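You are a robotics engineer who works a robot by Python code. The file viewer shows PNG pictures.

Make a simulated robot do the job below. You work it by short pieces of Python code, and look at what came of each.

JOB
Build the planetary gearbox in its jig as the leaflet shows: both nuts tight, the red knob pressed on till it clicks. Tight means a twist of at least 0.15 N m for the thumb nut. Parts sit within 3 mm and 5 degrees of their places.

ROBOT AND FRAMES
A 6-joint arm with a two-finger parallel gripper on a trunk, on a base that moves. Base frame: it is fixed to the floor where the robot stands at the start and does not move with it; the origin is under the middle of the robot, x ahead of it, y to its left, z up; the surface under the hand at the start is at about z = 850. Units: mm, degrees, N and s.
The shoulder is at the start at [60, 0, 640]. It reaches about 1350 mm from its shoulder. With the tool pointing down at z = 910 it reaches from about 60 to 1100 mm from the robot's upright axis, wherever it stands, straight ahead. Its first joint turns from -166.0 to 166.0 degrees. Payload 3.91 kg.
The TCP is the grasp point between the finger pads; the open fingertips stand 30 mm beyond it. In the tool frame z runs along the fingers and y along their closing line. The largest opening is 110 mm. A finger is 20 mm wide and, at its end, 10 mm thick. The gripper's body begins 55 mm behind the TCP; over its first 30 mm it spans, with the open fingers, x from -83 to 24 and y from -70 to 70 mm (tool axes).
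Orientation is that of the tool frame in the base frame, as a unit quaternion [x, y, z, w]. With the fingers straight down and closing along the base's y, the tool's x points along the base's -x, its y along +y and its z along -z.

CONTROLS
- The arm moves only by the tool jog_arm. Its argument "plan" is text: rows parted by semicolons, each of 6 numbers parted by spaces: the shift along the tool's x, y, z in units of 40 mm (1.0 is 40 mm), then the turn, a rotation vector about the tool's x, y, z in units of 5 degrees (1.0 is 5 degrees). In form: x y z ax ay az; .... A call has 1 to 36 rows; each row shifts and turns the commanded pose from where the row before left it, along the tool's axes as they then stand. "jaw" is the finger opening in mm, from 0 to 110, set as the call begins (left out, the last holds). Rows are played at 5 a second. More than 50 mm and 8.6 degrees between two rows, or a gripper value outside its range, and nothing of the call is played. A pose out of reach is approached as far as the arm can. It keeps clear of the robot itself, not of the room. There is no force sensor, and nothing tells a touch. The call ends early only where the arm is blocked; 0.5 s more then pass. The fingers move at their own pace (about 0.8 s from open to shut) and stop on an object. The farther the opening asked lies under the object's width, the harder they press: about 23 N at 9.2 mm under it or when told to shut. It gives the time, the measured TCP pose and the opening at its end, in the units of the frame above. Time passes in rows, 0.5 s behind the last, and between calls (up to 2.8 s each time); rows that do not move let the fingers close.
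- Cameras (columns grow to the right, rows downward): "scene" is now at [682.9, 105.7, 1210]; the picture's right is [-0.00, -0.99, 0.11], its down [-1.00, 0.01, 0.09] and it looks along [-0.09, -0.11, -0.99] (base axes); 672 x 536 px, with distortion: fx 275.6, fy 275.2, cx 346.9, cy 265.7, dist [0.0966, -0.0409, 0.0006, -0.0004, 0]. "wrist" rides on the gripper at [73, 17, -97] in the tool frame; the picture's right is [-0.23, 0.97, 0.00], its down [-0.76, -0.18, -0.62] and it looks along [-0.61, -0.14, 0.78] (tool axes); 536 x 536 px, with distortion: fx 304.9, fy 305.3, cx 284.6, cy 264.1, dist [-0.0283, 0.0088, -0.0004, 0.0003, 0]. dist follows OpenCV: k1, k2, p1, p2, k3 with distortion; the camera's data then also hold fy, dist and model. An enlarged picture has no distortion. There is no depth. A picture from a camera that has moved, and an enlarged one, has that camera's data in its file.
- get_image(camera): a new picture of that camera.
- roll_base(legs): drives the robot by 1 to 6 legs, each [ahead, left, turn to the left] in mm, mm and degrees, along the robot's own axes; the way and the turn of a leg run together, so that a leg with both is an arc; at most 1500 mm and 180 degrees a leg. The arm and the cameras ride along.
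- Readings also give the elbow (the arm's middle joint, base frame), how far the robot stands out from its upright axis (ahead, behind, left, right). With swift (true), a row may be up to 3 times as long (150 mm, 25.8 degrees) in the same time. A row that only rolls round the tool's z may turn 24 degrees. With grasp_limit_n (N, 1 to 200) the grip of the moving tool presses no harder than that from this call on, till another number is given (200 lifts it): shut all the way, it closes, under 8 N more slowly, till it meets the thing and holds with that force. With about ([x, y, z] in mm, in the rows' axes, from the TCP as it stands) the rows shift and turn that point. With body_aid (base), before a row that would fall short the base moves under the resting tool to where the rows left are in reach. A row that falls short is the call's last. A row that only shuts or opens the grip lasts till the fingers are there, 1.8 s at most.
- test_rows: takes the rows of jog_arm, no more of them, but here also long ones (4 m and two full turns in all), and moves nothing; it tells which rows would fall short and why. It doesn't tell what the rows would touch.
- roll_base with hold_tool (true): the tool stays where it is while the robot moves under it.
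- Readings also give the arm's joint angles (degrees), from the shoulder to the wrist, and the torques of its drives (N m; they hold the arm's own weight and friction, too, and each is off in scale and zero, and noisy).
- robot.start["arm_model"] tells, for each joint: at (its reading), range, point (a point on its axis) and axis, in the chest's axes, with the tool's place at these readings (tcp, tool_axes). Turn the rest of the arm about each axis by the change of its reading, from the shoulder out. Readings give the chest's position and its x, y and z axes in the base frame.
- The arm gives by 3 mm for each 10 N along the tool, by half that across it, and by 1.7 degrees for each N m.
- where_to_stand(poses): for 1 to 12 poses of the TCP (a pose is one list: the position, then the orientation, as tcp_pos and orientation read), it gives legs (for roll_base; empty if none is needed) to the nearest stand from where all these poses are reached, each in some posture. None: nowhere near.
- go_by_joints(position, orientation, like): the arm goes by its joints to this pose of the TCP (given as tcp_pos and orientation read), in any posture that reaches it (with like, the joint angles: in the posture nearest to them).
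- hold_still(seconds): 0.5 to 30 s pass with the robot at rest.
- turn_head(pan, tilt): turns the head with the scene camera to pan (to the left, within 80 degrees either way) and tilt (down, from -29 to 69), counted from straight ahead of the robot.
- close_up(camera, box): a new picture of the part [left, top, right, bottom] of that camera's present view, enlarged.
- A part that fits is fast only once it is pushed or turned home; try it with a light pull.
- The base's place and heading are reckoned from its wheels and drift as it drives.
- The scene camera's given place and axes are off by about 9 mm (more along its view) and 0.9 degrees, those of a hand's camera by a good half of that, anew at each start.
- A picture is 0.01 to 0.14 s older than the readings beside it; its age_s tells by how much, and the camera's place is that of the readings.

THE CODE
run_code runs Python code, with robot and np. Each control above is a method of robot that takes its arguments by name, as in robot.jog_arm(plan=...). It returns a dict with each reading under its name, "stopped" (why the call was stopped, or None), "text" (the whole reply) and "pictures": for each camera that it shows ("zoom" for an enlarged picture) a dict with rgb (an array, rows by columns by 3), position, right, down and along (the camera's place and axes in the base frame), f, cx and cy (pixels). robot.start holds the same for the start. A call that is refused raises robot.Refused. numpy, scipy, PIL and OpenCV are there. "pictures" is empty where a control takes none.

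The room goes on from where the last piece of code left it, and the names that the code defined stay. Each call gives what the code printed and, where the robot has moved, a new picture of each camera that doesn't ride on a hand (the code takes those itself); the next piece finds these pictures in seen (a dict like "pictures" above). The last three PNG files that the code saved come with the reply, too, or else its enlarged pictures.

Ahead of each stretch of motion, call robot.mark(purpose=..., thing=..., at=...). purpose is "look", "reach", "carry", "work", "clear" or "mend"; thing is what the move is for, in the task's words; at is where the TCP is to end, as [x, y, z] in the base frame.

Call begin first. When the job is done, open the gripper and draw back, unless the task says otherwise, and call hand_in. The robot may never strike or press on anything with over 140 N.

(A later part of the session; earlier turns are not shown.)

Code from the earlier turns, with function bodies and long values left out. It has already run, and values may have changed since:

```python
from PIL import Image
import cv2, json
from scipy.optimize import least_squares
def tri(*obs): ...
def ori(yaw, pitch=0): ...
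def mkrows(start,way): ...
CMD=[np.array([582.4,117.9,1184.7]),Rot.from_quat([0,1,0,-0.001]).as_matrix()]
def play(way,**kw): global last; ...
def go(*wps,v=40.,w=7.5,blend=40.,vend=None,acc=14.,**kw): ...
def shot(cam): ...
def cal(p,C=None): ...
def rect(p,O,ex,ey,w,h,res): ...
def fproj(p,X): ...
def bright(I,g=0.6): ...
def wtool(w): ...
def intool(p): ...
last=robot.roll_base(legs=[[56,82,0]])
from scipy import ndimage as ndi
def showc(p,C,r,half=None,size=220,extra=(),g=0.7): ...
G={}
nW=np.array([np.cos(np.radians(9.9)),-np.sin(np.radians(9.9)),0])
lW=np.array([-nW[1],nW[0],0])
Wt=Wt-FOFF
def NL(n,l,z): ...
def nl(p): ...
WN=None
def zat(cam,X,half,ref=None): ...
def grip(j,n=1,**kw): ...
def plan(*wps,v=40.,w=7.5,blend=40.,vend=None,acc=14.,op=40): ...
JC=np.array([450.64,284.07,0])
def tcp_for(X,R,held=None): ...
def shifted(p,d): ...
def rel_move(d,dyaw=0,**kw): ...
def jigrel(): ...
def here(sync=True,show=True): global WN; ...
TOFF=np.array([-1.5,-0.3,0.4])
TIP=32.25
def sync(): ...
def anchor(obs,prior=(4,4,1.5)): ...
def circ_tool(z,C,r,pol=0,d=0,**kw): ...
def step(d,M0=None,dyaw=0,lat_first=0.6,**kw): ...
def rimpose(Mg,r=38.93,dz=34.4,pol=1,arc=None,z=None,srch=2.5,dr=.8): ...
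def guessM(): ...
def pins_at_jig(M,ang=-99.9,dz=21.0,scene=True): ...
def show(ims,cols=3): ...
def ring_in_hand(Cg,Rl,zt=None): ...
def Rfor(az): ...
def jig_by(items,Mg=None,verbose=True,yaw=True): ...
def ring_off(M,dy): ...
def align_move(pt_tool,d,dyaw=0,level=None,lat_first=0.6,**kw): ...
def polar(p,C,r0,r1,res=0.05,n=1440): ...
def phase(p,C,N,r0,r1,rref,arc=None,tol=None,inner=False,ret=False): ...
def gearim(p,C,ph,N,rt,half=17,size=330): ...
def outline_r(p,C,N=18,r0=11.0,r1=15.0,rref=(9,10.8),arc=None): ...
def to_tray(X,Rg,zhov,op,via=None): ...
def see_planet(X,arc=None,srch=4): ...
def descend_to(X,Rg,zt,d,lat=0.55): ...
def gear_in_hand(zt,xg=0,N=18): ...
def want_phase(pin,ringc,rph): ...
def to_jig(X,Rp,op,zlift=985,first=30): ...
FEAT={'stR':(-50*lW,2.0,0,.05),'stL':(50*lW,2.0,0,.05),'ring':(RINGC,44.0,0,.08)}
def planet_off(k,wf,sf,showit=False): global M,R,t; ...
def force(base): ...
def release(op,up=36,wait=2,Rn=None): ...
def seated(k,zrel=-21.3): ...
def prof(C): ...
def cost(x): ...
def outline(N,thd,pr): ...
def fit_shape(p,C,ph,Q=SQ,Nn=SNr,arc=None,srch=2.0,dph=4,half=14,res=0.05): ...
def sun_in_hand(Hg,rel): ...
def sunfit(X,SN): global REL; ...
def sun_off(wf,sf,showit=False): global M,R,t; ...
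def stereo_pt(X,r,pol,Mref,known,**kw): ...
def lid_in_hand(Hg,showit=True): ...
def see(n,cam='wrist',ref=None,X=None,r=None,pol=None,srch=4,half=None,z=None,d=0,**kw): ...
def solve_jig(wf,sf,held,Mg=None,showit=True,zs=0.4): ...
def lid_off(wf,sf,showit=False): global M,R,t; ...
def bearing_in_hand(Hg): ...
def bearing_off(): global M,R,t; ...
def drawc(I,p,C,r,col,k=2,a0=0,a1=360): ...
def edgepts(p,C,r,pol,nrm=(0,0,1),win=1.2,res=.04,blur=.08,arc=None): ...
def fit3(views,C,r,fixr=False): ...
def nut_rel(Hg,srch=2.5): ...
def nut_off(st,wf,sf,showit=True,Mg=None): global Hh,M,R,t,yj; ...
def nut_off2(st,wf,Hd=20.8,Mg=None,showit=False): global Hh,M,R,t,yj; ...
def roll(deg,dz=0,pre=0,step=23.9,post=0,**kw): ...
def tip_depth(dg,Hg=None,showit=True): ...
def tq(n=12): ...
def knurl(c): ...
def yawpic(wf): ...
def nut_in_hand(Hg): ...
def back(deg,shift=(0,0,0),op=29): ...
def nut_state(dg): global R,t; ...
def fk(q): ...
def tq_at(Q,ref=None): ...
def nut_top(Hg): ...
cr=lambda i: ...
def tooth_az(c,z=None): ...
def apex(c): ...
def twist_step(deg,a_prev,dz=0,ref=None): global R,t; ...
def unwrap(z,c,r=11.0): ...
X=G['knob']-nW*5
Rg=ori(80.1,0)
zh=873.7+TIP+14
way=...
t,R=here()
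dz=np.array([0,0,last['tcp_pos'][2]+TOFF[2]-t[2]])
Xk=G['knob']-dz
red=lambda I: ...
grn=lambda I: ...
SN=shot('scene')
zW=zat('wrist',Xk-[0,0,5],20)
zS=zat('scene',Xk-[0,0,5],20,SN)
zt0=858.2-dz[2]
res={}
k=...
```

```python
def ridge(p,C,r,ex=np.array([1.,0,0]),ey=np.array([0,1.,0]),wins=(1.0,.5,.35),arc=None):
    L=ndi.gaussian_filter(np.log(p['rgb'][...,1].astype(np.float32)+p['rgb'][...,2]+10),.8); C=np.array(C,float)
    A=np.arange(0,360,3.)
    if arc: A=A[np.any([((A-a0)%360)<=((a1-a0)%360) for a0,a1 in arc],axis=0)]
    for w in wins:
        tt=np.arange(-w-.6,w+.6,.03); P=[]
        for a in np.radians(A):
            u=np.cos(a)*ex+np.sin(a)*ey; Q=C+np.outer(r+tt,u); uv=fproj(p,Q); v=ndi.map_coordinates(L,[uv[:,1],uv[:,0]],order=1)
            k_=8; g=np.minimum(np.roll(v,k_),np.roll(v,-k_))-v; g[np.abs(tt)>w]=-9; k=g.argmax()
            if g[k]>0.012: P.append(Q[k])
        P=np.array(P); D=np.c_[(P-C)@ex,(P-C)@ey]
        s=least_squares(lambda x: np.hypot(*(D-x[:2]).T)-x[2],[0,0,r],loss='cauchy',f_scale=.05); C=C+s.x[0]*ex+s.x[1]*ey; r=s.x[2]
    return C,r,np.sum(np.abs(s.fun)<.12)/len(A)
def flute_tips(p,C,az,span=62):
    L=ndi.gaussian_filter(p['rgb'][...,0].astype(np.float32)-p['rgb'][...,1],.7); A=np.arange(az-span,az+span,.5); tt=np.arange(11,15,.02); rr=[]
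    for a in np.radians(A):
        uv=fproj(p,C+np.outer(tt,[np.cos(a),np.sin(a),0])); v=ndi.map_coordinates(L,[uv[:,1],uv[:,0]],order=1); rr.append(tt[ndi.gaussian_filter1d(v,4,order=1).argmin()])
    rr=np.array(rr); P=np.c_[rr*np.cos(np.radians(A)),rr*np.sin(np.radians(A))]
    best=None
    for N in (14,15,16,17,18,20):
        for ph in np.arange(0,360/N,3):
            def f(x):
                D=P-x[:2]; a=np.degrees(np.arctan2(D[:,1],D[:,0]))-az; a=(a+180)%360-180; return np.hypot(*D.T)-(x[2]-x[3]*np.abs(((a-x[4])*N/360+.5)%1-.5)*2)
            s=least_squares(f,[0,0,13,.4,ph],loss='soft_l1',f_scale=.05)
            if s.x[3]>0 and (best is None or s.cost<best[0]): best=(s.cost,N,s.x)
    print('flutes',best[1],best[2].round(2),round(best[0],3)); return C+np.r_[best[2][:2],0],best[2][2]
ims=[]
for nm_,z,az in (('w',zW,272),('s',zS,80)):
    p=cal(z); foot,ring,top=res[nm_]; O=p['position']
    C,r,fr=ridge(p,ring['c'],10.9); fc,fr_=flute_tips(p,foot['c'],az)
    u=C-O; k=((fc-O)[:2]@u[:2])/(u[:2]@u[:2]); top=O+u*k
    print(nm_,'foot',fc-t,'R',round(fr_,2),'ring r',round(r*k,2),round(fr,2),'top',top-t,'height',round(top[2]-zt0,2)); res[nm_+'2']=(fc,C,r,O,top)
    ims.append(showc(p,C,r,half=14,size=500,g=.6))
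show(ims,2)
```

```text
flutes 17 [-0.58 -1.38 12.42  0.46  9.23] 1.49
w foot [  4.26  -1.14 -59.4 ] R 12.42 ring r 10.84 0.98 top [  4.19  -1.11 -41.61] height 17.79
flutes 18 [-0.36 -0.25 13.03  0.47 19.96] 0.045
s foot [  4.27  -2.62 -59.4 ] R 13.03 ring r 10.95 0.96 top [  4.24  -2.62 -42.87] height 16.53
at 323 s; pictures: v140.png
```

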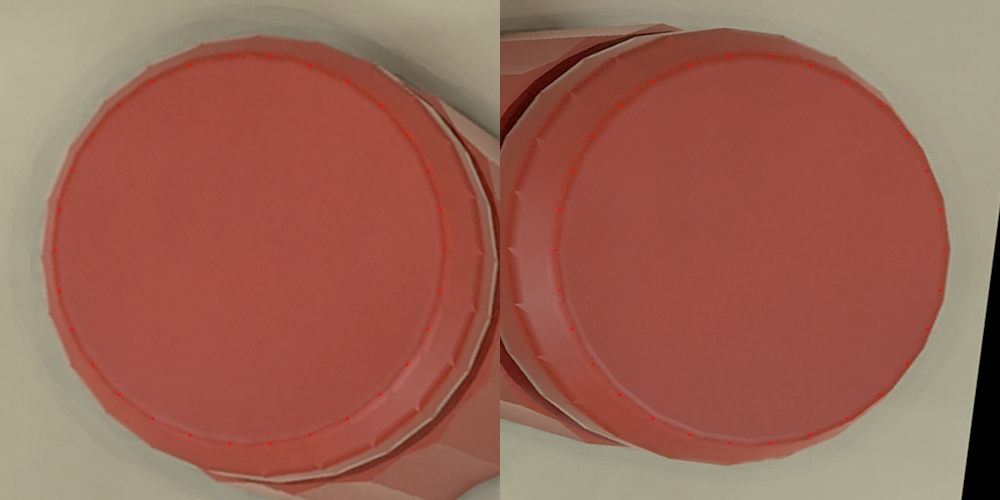

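```python
fc,C,r,O,top=res['w2']; KT=O+(C-O)*10.95/r; print(KT-t)
# wall: junction with the table in the wrist picture
p=cal(WN); I,_=rect(p,np.r_[KT[:2]+nW[:2]*45,850.-dz[2]],lW,nW,500,400,.25)
I=np.ascontiguousarray(bright(I,.5)).astype(np.uint8)
for dn_ in range(-40,50,10): cv2.putText(I,str(int(round(KT@nW+45+dn_))),(2,int(200+dn_*4)+4),0,.4,(255,0,0)); cv2.line(I,(30,int(200+dn_*4)),(45,int(200+dn_*4)),(255,0,0),1)
show([I],1)
```

```text
[  4.53  -0.4  -43.1 ]
at 323 s; pictures: v141.png
```

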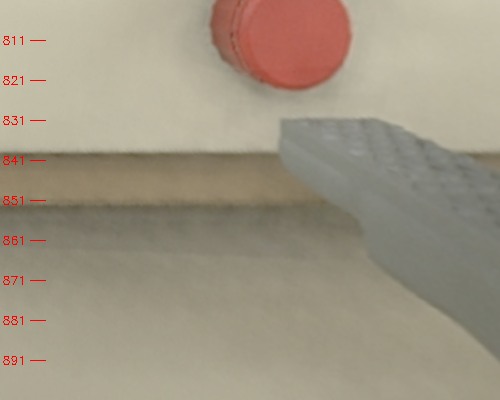

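```python
Rg=ori(80.1,0); tg=KT-nW*1.3-Rg@np.array([0,-.15,TIP-12.5]); print(nl(tg))
descend_to(tg,Rg,tg[2],np.zeros(3))
t,R=here()
def knob_in_hand(Hg,srch=True):
    t,R=wtool(WN); z=zat('wrist',t+R@Hg,15); p=intool(z); O=np.array(p['position']); C=np.array(Hg,float)
    if srch:
        c,rr,fr,im,_=circ_tool(z,Hg,12.2,0,srch=3,dr=.5,arc=[(-60,60)],feat=red); C=c+(O-c)*0  # far outline
        best=(0,)
        for dx in (-2,-1,0,1,2):
            try: q=ridge(p,C+[dx,0,0],10.95)
            except Exception: continue
            if q[2]>best[0]: best=(q[2],q)
        C,r,fr=best[1]
    else: C,r,fr=ridge(p,C,10.95)
    H=O+(C-O)*10.95/r; print('knob top: at assumed depth',C,'r',round(r,3),round(fr,2),'by size',H); return C,H,bright(z['rgb'],.7)
C,H,im=knob_in_hand(R.T@(KT-t))
show([im,bright(zat('scene',KT-[0,0,5],24)['rgb'],.6)],2)
```

```text
[804.08  55.06 894.19]
t 324.0 tcp [804.9 -83.1 894.4] err [3.33 0.9  0.21] rot [-0.01 -0.16  0.08] open 37.2 tq [-0.34, -39.44, 0.43, -16.83, 0.28, 0.07, -0.14]
wrist-derived [803.35 -83.99 894.33] yaw/lean [80.18  0.05  0.07] | vs cmd [1.78 0.02 0.13]
knob top: at assumed depth [ 1.64 -0.62 19.88] r 10.863 0.93 by size [ 1.05 -0.76 20.9 ]
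at 324 s; pictures: scene, v142.png
```

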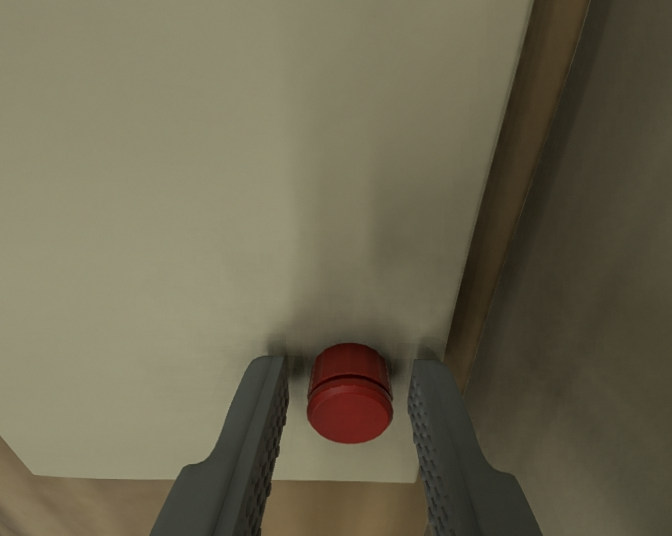

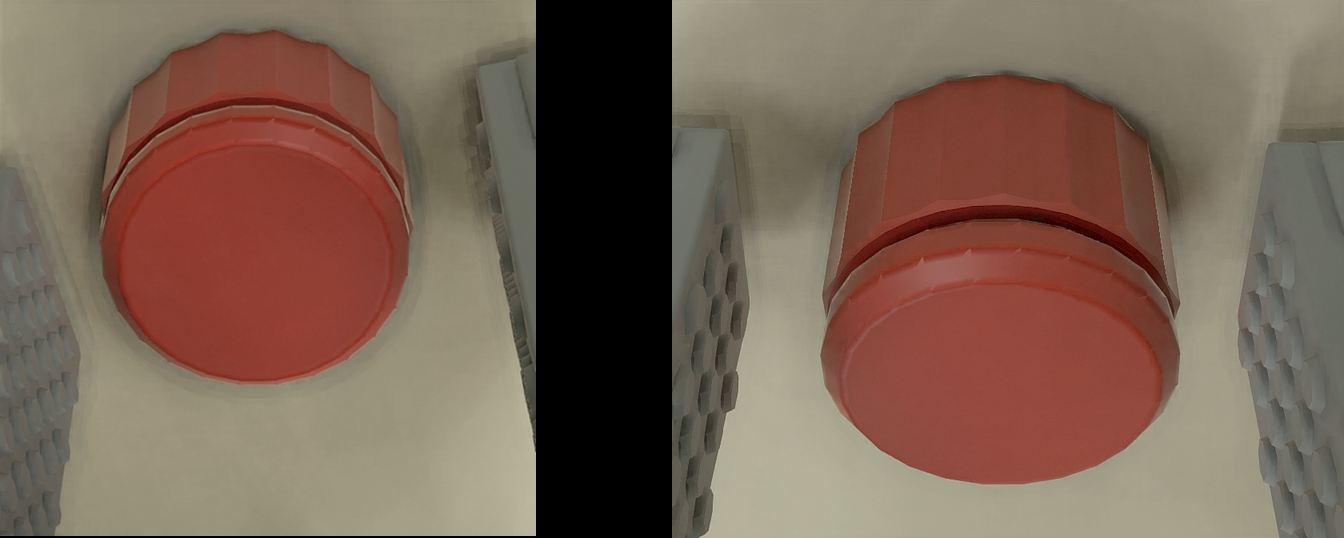

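```python
grip(0); t,R=here()
C,H,im=knob_in_hand(np.array([1.3,-.2,20.3]),srch=False)
HELD=C.copy(); KB=HELD+[0,0,16.5]
Rp=ori(-9.9,0); X=tcp_for(np.r_[JC[:2]+[-.3,.3],936.7+13],Rp,KB); print(X)
way=plan((np.r_[CMD[0][:2]-nW[:2]*4,935],CMD[1]),(np.r_[CMD[0][:2]-nW[:2]*14,985],CMD[1]),(NL(715,310,995),CMD[1]),(NL(570,400,1005),Rp),(np.r_[X[:2],1003],Rp),(X,Rp),blend=[15,50,70,60,15],vend=7,acc=11,op=26,w=8.3)
print(robot.test_rows(plan=mkrows(CMD,way[:36]))['text'][:100])
show([im,bright(zat('scene',t+R@HELD-[0,0,5],24)['rgb'],.6)],2)
```

```text
t 324.6 tcp [804.9 -82.6 894.1] err [ 1.55  1.39 -0.23] rot [-0.08 -0.11 -0.  ] open 24.8 tq [-0.35, -37.33, 0.4, -17.07, 0.16, 0.18, 0.0]
wrist-derived [803.37 -83.56 894.03] yaw/lean [80.18 -0.    0.09] | vs cmd [ 0.02  0.43 -0.3 ]
knob top: at assumed depth [ 1.01 -0.3  20.3 ] r 10.948 0.83 by size [ 0.99 -0.3  20.33]
[451.38 284.49 986.5 ]
28 rows {'leaf': (56.4, (14, 'wcam')), 'wall': (6.9, (0, 'body')), 'forearm': (27.0, 0), 'upperarm': (23.1, 0)}
every row is in reach
at 325 s; pictures: scene, v143.png
```

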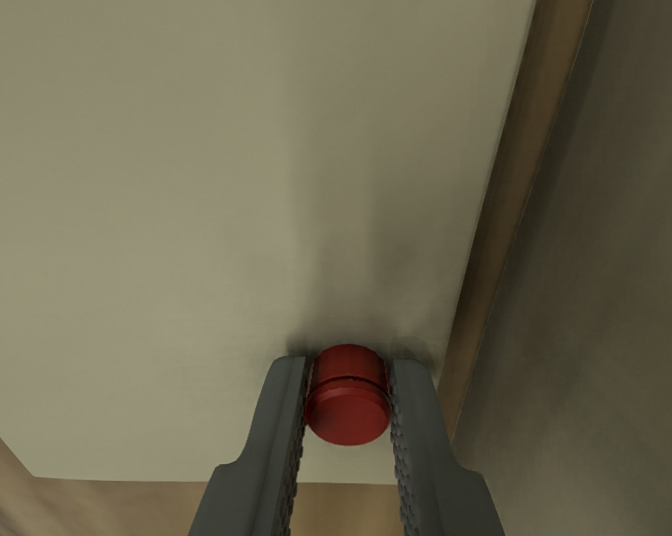

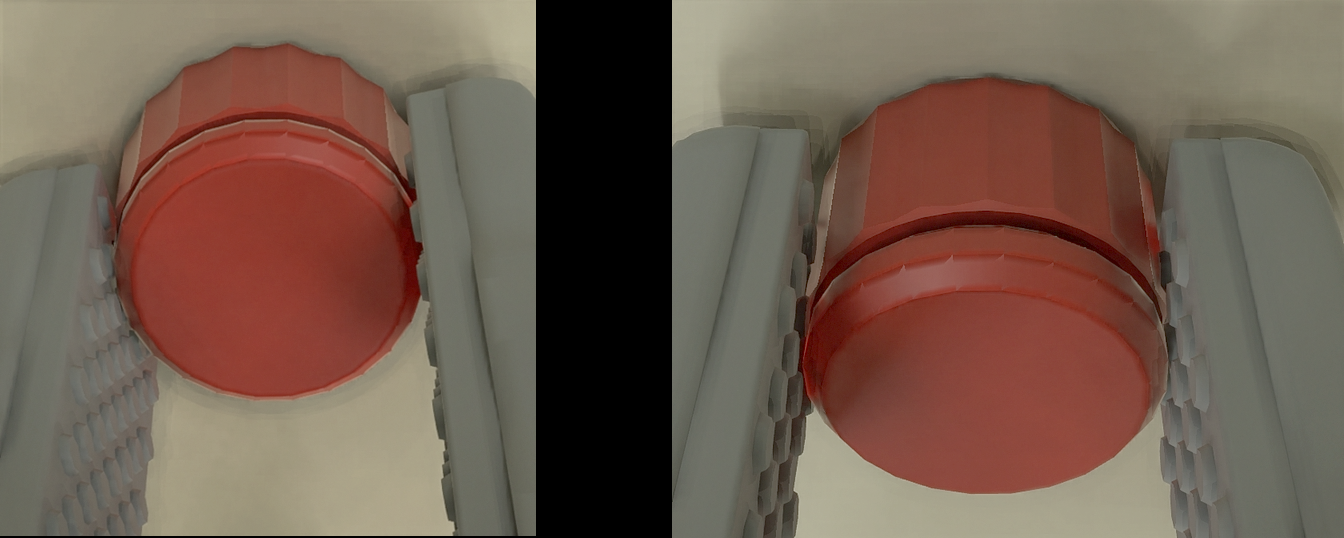

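```python
robot.mark(purpose='carry',thing='red knob',at=[X[0],X[1],963])
play(way); base=list(last['joint torques'])
t,R,M,a=jigrel()
C,H,im=knob_in_hand(HELD,srch=False)
P3,i3=stereo_pt(M+[-.3,.3,14.7],2.95,0,M,['stR','stL','scrFL','scrFR'],dr=.3)
print('shaft - knob bottom',M+[-.3,.3,14.7]-(t+R@(C+[0,0,16.5])))
Xs=M+[0,0,16]
show([bright(zat('wrist',Xs,24)['rgb'],.6),bright(zat('scene',Xs,24)['rgb'],.6)]+i3,2)
```

```text
t 331.5 tcp [452.9 285.4 983.9] err [ 1.52  0.91 -2.6 ] rot [-0.33  0.14 -0.08] open 24.8 tq [0.81, -5.77, 0.41, -17.39, -0.16, 0.09, -0.22]
tcp rel studs [ 1.46  0.77 62.29] yaw-studs -89.92 lean [-0.03 -0.18]
knob top: at assumed depth [ 0.98 -0.28 20.3 ] r 10.943 0.65 by size [ 0.93 -0.3  20.38]
anchor [-1.06  1.43  0.37] res [-0.11  0.   -0.14 -0.15  0.25 -0.02  0.08  0.23] [('f', np.float64(2.0), 1.0), ('f', np.float64(2.01), 1.0), ('f', np.float64(5.04), 0.99), ('f', np.float64(5.05), 0.99)]
pt-M [ 1.21  1.   15.6 ] [0.69, 0.69] 2.48 2.58 0.25 0.29
shaft - knob bottom [ -0.73  -0.24 -10.79]
at 332 s; pictures: scene, v144.png
```

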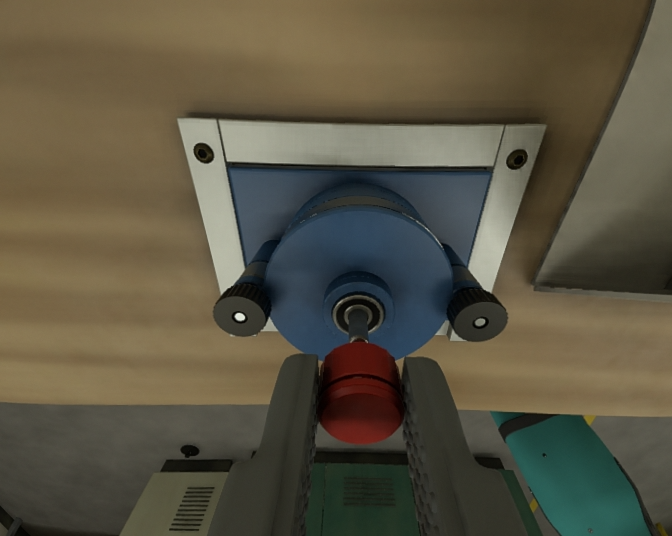

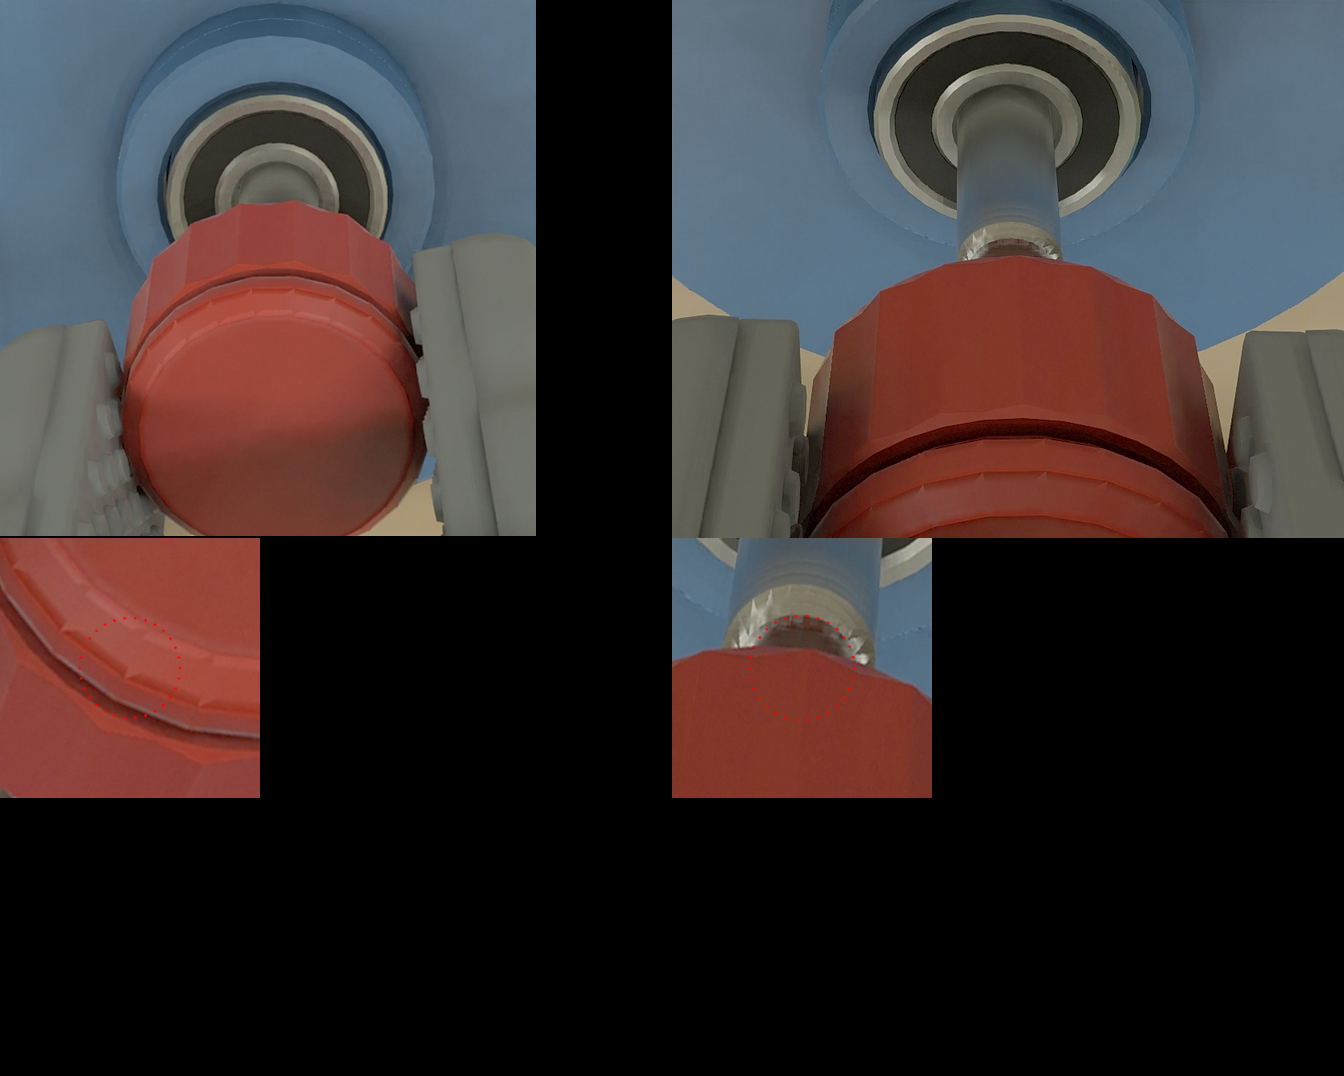

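```python
ob=see('f',X=M+[-.3,.3,-1.7],r=9.32,pol=1,srch=1.5,dr=.15,arc=[(80,240)]); print('bearing (wrist)',ob['c']-M,ob['r'],ob['fr'])
SN=shot('scene'); ds=anchor([see('f','scene',SN,X=M+FEAT[n][0],r=FEAT[n][1],pol=FEAT[n][2],srch=4.5,dr=.15) for n in ['stR','stL','scrFL','scrFR']],prior=(4,4,2))
os_=see('f','scene',SN,X=M+[-.3,.3,-1.7],r=9.32,pol=1,srch=1.5,dr=.15,d=ds); print('bearing (scene)',os_['c']-M,os_['r'],os_['fr'])
Pb,e=tri((ob['p'],fproj(ob['p'],ob['c'])[0]),(os_['p'],fproj(os_['p'],os_['c'])[0])); print('stereo',Pb-M,e)
zk=shifted(zat('scene',t+R@HELD,16,SN),ds); Cs,rs,frs=ridge(zk,t+R@HELD,10.95); print('knob in scene',R.T@(Cs-t),rs,frs)
SHF=np.r_[(Pb-M)[:2],14.7]
def knob_off():
    global t,R,M
    t,R,M,a=jigrel(); C,H,im=knob_in_hand(HELD,srch=False); off=M+SHF-(t+R@(C+[0,0,16.5])); print('shaft tip - knob bottom',off); return off
off=knob_off()
align_move(KB,[off[0]*.7,off[1]*.7,off[2]+1.5],lat_first=.5,v=6); base=list(last['joint torques'])
off=knob_off()
Xs=M+[0,0,14]
show([bright(zat('wrist',Xs,24)['rgb'],.6),bright(zat('scene',Xs,24)['rgb'],.6)],2)
```

```text
bearing (wrist) [-0.65  0.72 -1.7 ] 9.180189121009112 0.8888888888888888
anchor [-1.06  1.43  0.37] res [-0.11  0.   -0.14 -0.15  0.25 -0.02  0.08  0.23] [('f', np.float64(2.0), 1.0), ('f', np.float64(2.01), 1.0), ('f', np.float64(5.04), 0.99), ('f', np.float64(5.05), 0.99)]
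bearing (scene) [-0.13  0.48 -1.7 ] 9.267348669266829 0.7777777777777778
stereo [-0.48  0.58 -2.17] [0.06, 0.06]
knob in scene [ 0.43 -0.53 20.3 ] 11.173620562611482 0.31666666666666665
tcp rel studs [ 1.46  0.77 62.28] yaw-studs -89.92 lean [-0.03 -0.18]
knob top: at assumed depth [ 0.98 -0.28 20.3 ] r 10.942 0.7 by size [ 0.92 -0.29 20.4 ]
shaft tip - knob bottom [ -0.91   0.03 -10.79]
t 332.5 tcp [454.4 285.1 974.8] err [ 4.54  0.07 -0.59] rot [-0.15  0.11 -0.08] open 24.8 tq [0.57, -5.16, 0.31, -17.43, 0.0, -0.06, -0.18]
tcp rel studs [ 1.99  1.21 53.12] yaw-studs -89.95 lean [-0.04 -0.35]
knob top: at assumed depth [ 0.98 -0.28 20.3 ] r 10.943 0.66 by size [ 0.93 -0.3  20.38]
shaft tip - knob bottom [-1.43 -0.29 -1.62]
at 333 s; pictures: scene, v145.png
```

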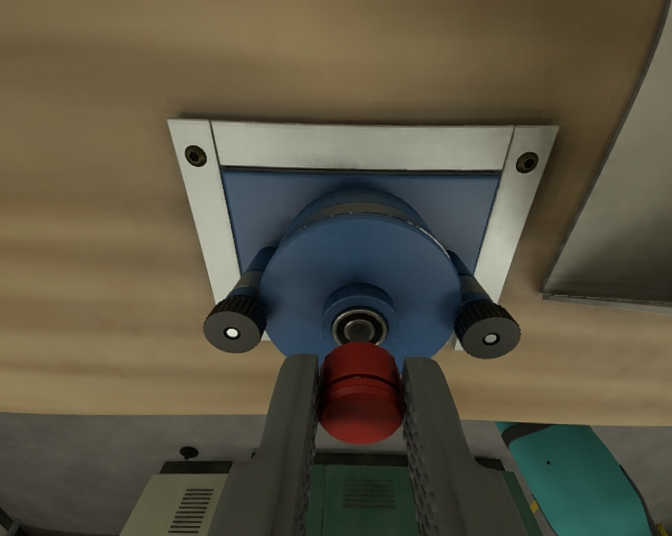

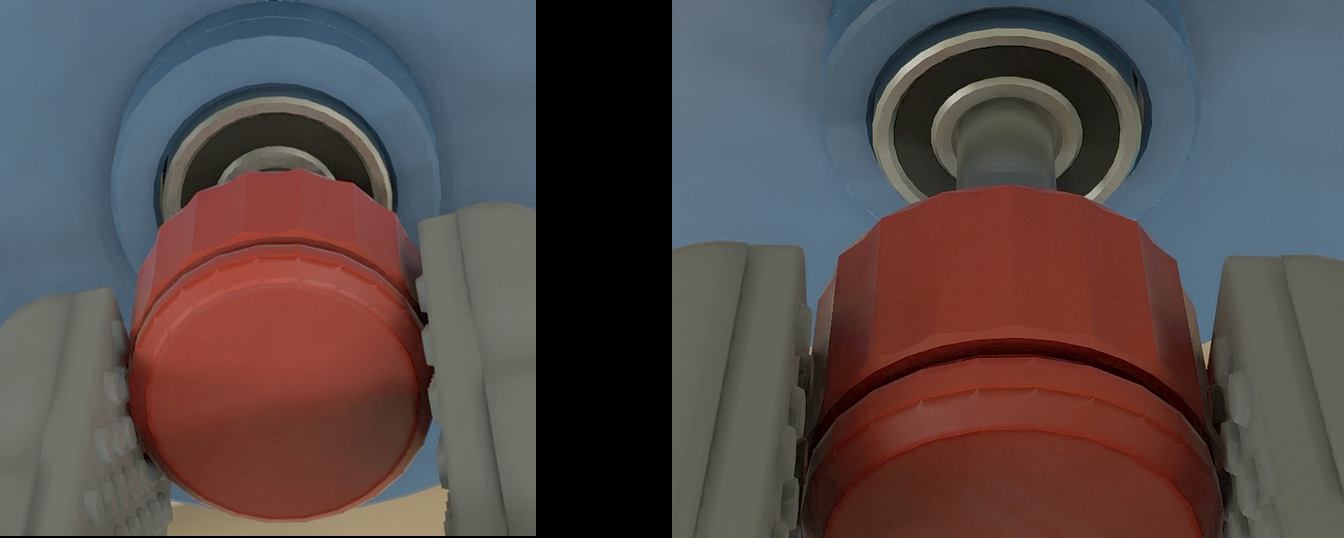

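```python
align_move(KB,[-0.9,-0.15,-5.0],lat_first=.1,v=3,vend=2)
force(base); off=knob_off()
Xs=M+[0,0,12]
show([bright(zat('wrist',Xs,24)['rgb'],.6),bright(zat('scene',Xs,24)['rgb'],.6)],2)
```

```text
t 333.3 tcp [451.9 284.6 970.9] err [ 1.27 -1.01  0.85] rot [ 0.   -0.01 -0.18] open 24.8 tq [0.12, -5.73, -0.09, -16.09, 0.09, 0.18, -0.13]
force rad/tan/up [ 1.5 -0.6  1.3]
tcp rel studs [ 0.22  0.3  49.35] yaw-studs -89.88 lean [ 0.08 -0.17]
knob top: at assumed depth [ 0.96 -0.28 20.3 ] r 10.958 0.64 by size [ 1.01 -0.27 20.21]
shaft tip - knob bottom [0.24 0.5  2.15]
at 333 s; pictures: scene, v146.png
```

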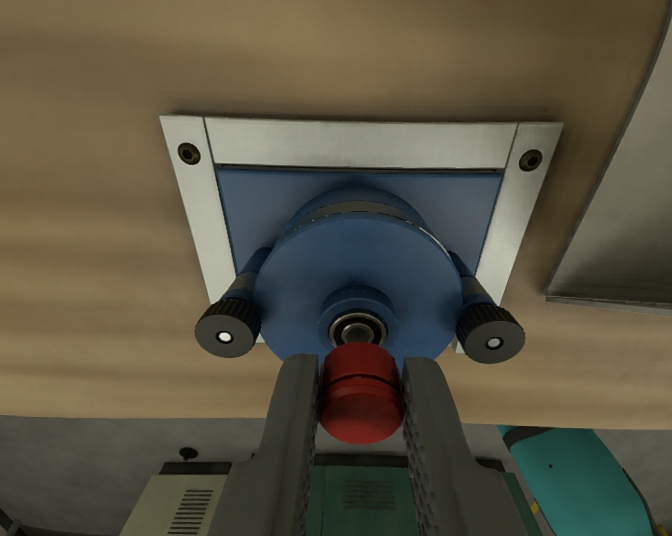

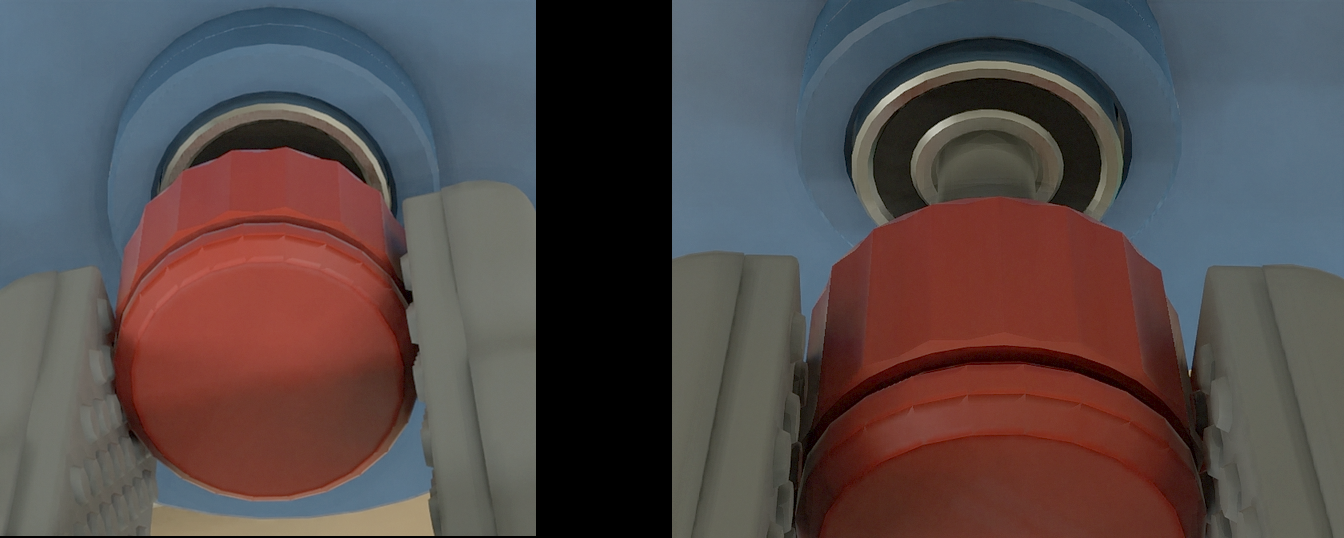

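```python
align_move(KB,[0.1,0.3,-5.0],lat_first=.2,v=3,vend=2)
force(base); off=knob_off()
Xs=M+[0,0,10]
show([bright(zat('wrist',Xs,24)['rgb'],.6),bright(zat('scene',Xs,24)['rgb'],.6)],2)
```

```text
t 334.4 tcp [452.4 284.7 964.7] err [ 2.05  1.53 -1.11] rot [-0.17  0.11 -0.19] open 24.8 tq [0.11, -5.91, 0.15, -16.49, 0.17, 0.23, -0.15]
force rad/tan/up [ 1.6 -0.9  0.6]
tcp rel studs [ 0.5   0.56 43.1 ] yaw-studs -89.93 lean [-0.07 -0.24]
knob top: at assumed depth [ 0.97 -0.3  20.3 ] r 10.942 0.65 by size [ 0.91 -0.32 20.4 ]
shaft tip - knob bottom [0.08 0.31 8.39]
at 334 s; pictures: scene, v147.png
```

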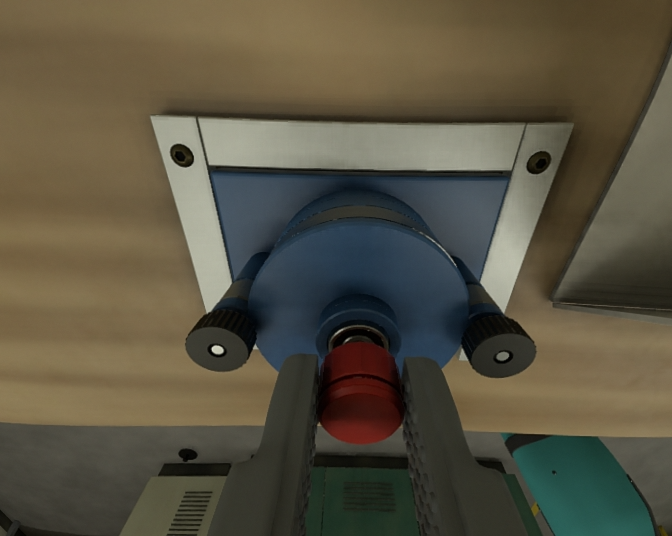

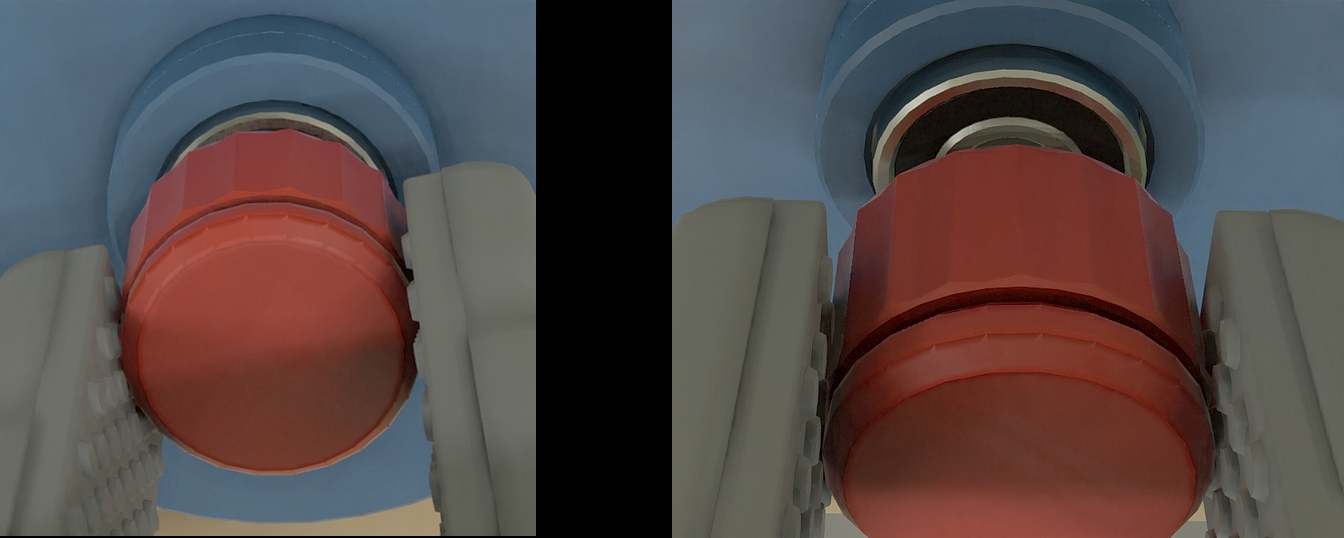

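```python
align_move(KB,[0.0,0.1,-8.0],lat_first=.2,v=3,vend=2)
force(base)
t,R,M,a=jigrel()
C,H,im=knob_in_hand(HELD,srch=True); print('knob top rel M (assumed depth / by size)',t+R@C-M,t+R@H-M)
Xs=M+[0,0,8]
show([bright(zat('wrist',Xs,24)['rgb'],.6),bright(zat('scene',Xs,24)['rgb'],.6)],2)
```

```text
t 335.3 tcp [452.  285.1 960.5] err [1.73 0.41 3.24] rot [-0.01 -0.28 -0.03] open 24.8 tq [-0.7, -1.57, 0.31, -12.37, 0.84, 0.2, -0.14]
force rad/tan/up [ 0.9 -3.6  8.9]
tcp rel studs [ 0.9   0.95 38.52] yaw-studs -89.98 lean [ 0.14 -0.4 ]
knob top: at assumed depth [ 0.99 -0.29 20.3 ] r 10.952 0.66 by size [ 1.   -0.29 20.27]
knob top rel M (assumed depth / by size) [-0.07  0.69 18.22] [-0.09  0.69 18.25]
at 335 s; pictures: scene, v148.png
```

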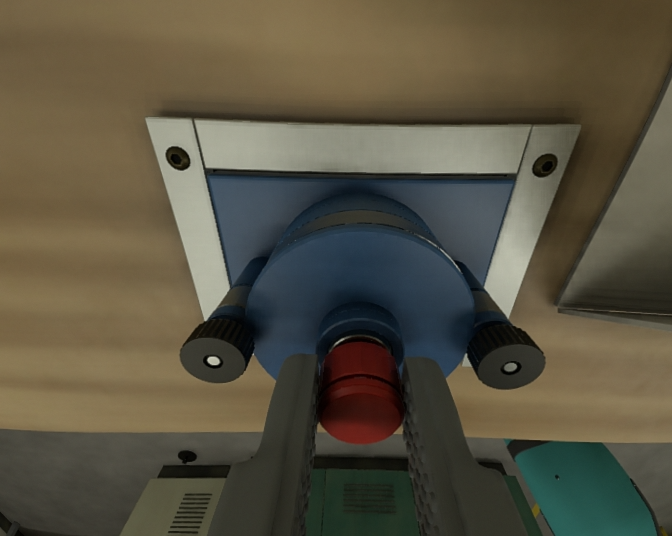

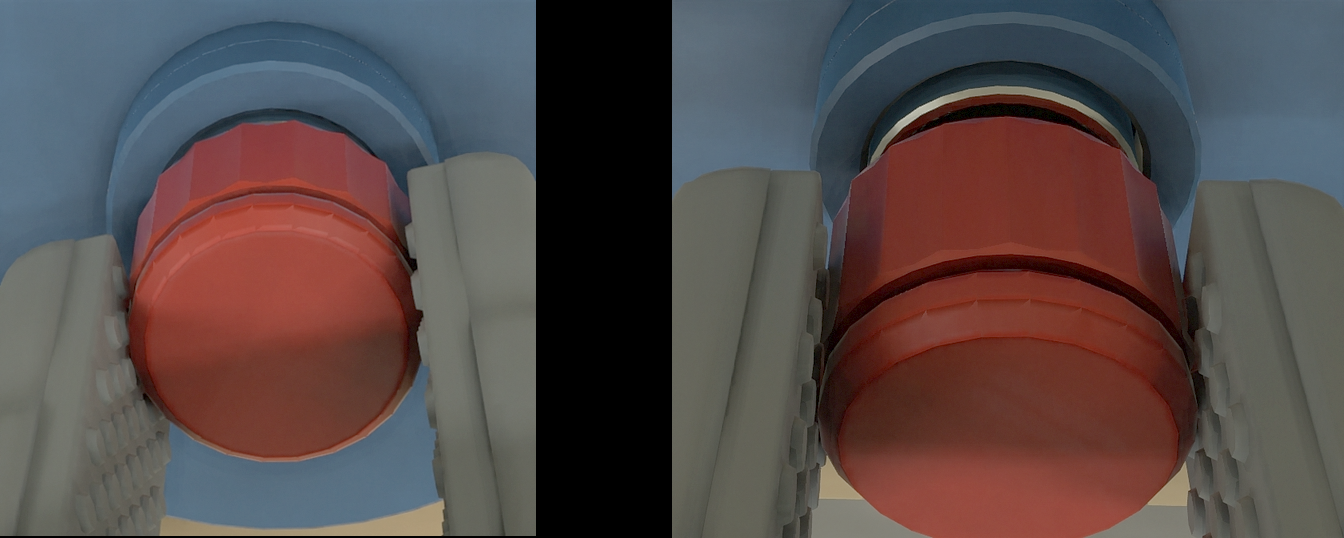

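```python
robot.mark(purpose='work',thing='press the red knob on till it clicks',at=[451.5,284.6,958])
rel_move([-0.1,-0.3,-6.5],v=3,vend=2)
force(base)
def knob_state(Hg):
    global t,R,M
    t,R,M,a=jigrel(); C,H,im=knob_in_hand(Hg,srch=True); O=t+R@Wt; u=t+R@C-O
    ax=M[:2]+[-.07,.69]; k=((ax-O[:2])@u[:2])/(u[:2]@u[:2]); print('knob top rel M by size',t+R@H-M,'on the axis',O+u*k-M)
    Xs=M+[0,0,6]; return [bright(zat('wrist',Xs,24)['rgb'],.6),bright(zat('scene',Xs,24)['rgb'],.6)]
show(knob_state(HELD-[0,0,1]),2)
```

```text
t 336.3 tcp [450.  284.1 957.4] err [-1.37 -0.52  2.3 ] rot [0.39 0.03 0.01] open 24.3 tq [0.5, 1.65, 0.45, -7.52, -0.24, 0.42, -0.14]
force rad/tan/up [ 1.7  0.7 17.5]
tcp rel studs [ 0.61  0.48 35.35] yaw-studs -89.97 lean [ 0.14 -0.06]
knob top: at assumed depth [-0.53 -0.61 19.3 ] r 11.156 0.69 by size [ 0.86 -0.28 16.97]
knob top rel M by size [-0.24  0.33 18.37] on the axis [-0.23  0.33 18.24]
at 336 s; pictures: scene, v149.png
```

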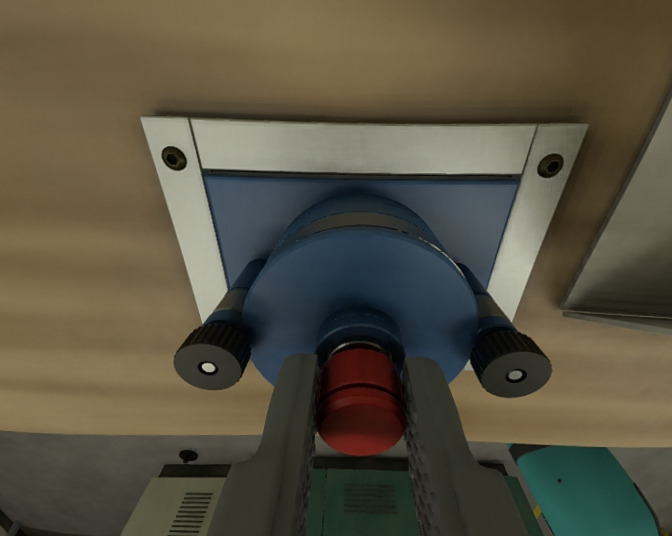

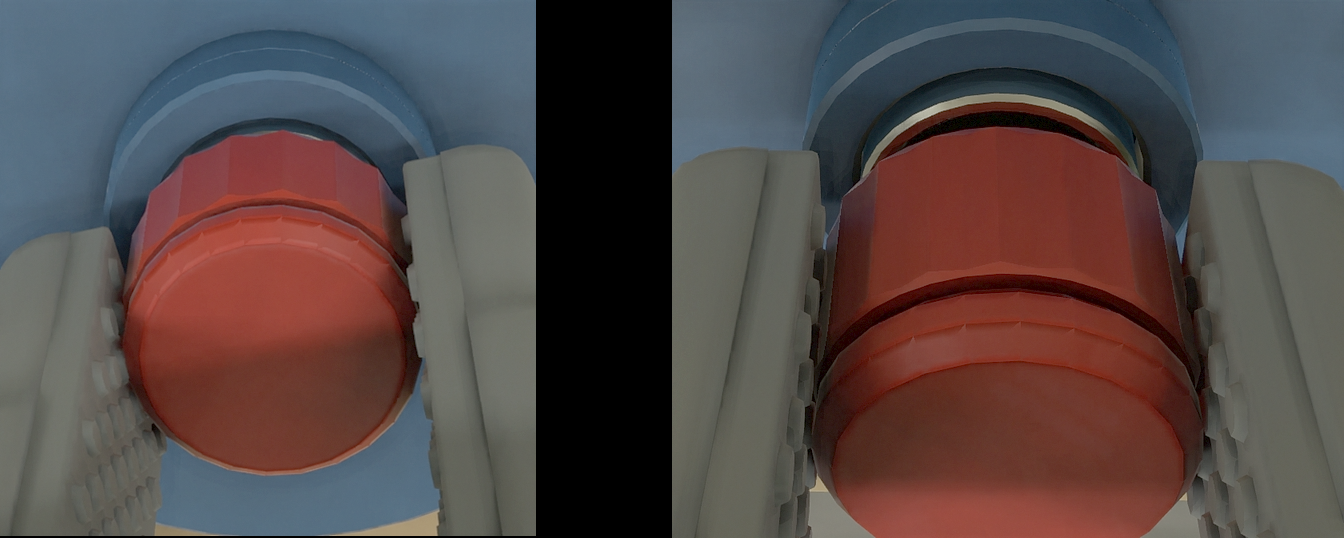

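```python
I=np.array(Image.open('l3.png').convert('RGB'))
x0,y0,x1,y1=120,660,430,830; k=6
J=cv2.resize(I[y0:y1,x0:x1],None,fx=k,fy=k,interpolation=cv2.INTER_CUBIC); J=np.ascontiguousarray(bright(J,.6)).astype(np.uint8)
for y in range(y0,y1,10): cv2.putText(J,str(y),(0,(y-y0)*k+7),0,.45,(255,0,0)); cv2.line(J,(30,(y-y0)*k+2),(45,(y-y0)*k+2),(255,0,0),1)
show([J],1)
x0,y0,x1,y1=660,230,1030,450; k=5
J=cv2.resize(I[y0:y1,x0:x1],None,fx=k,fy=k,interpolation=cv2.INTER_CUBIC); show([bright(J,.6)],1)
```

```text
at 336 s; pictures: v150.png, v151.png
```

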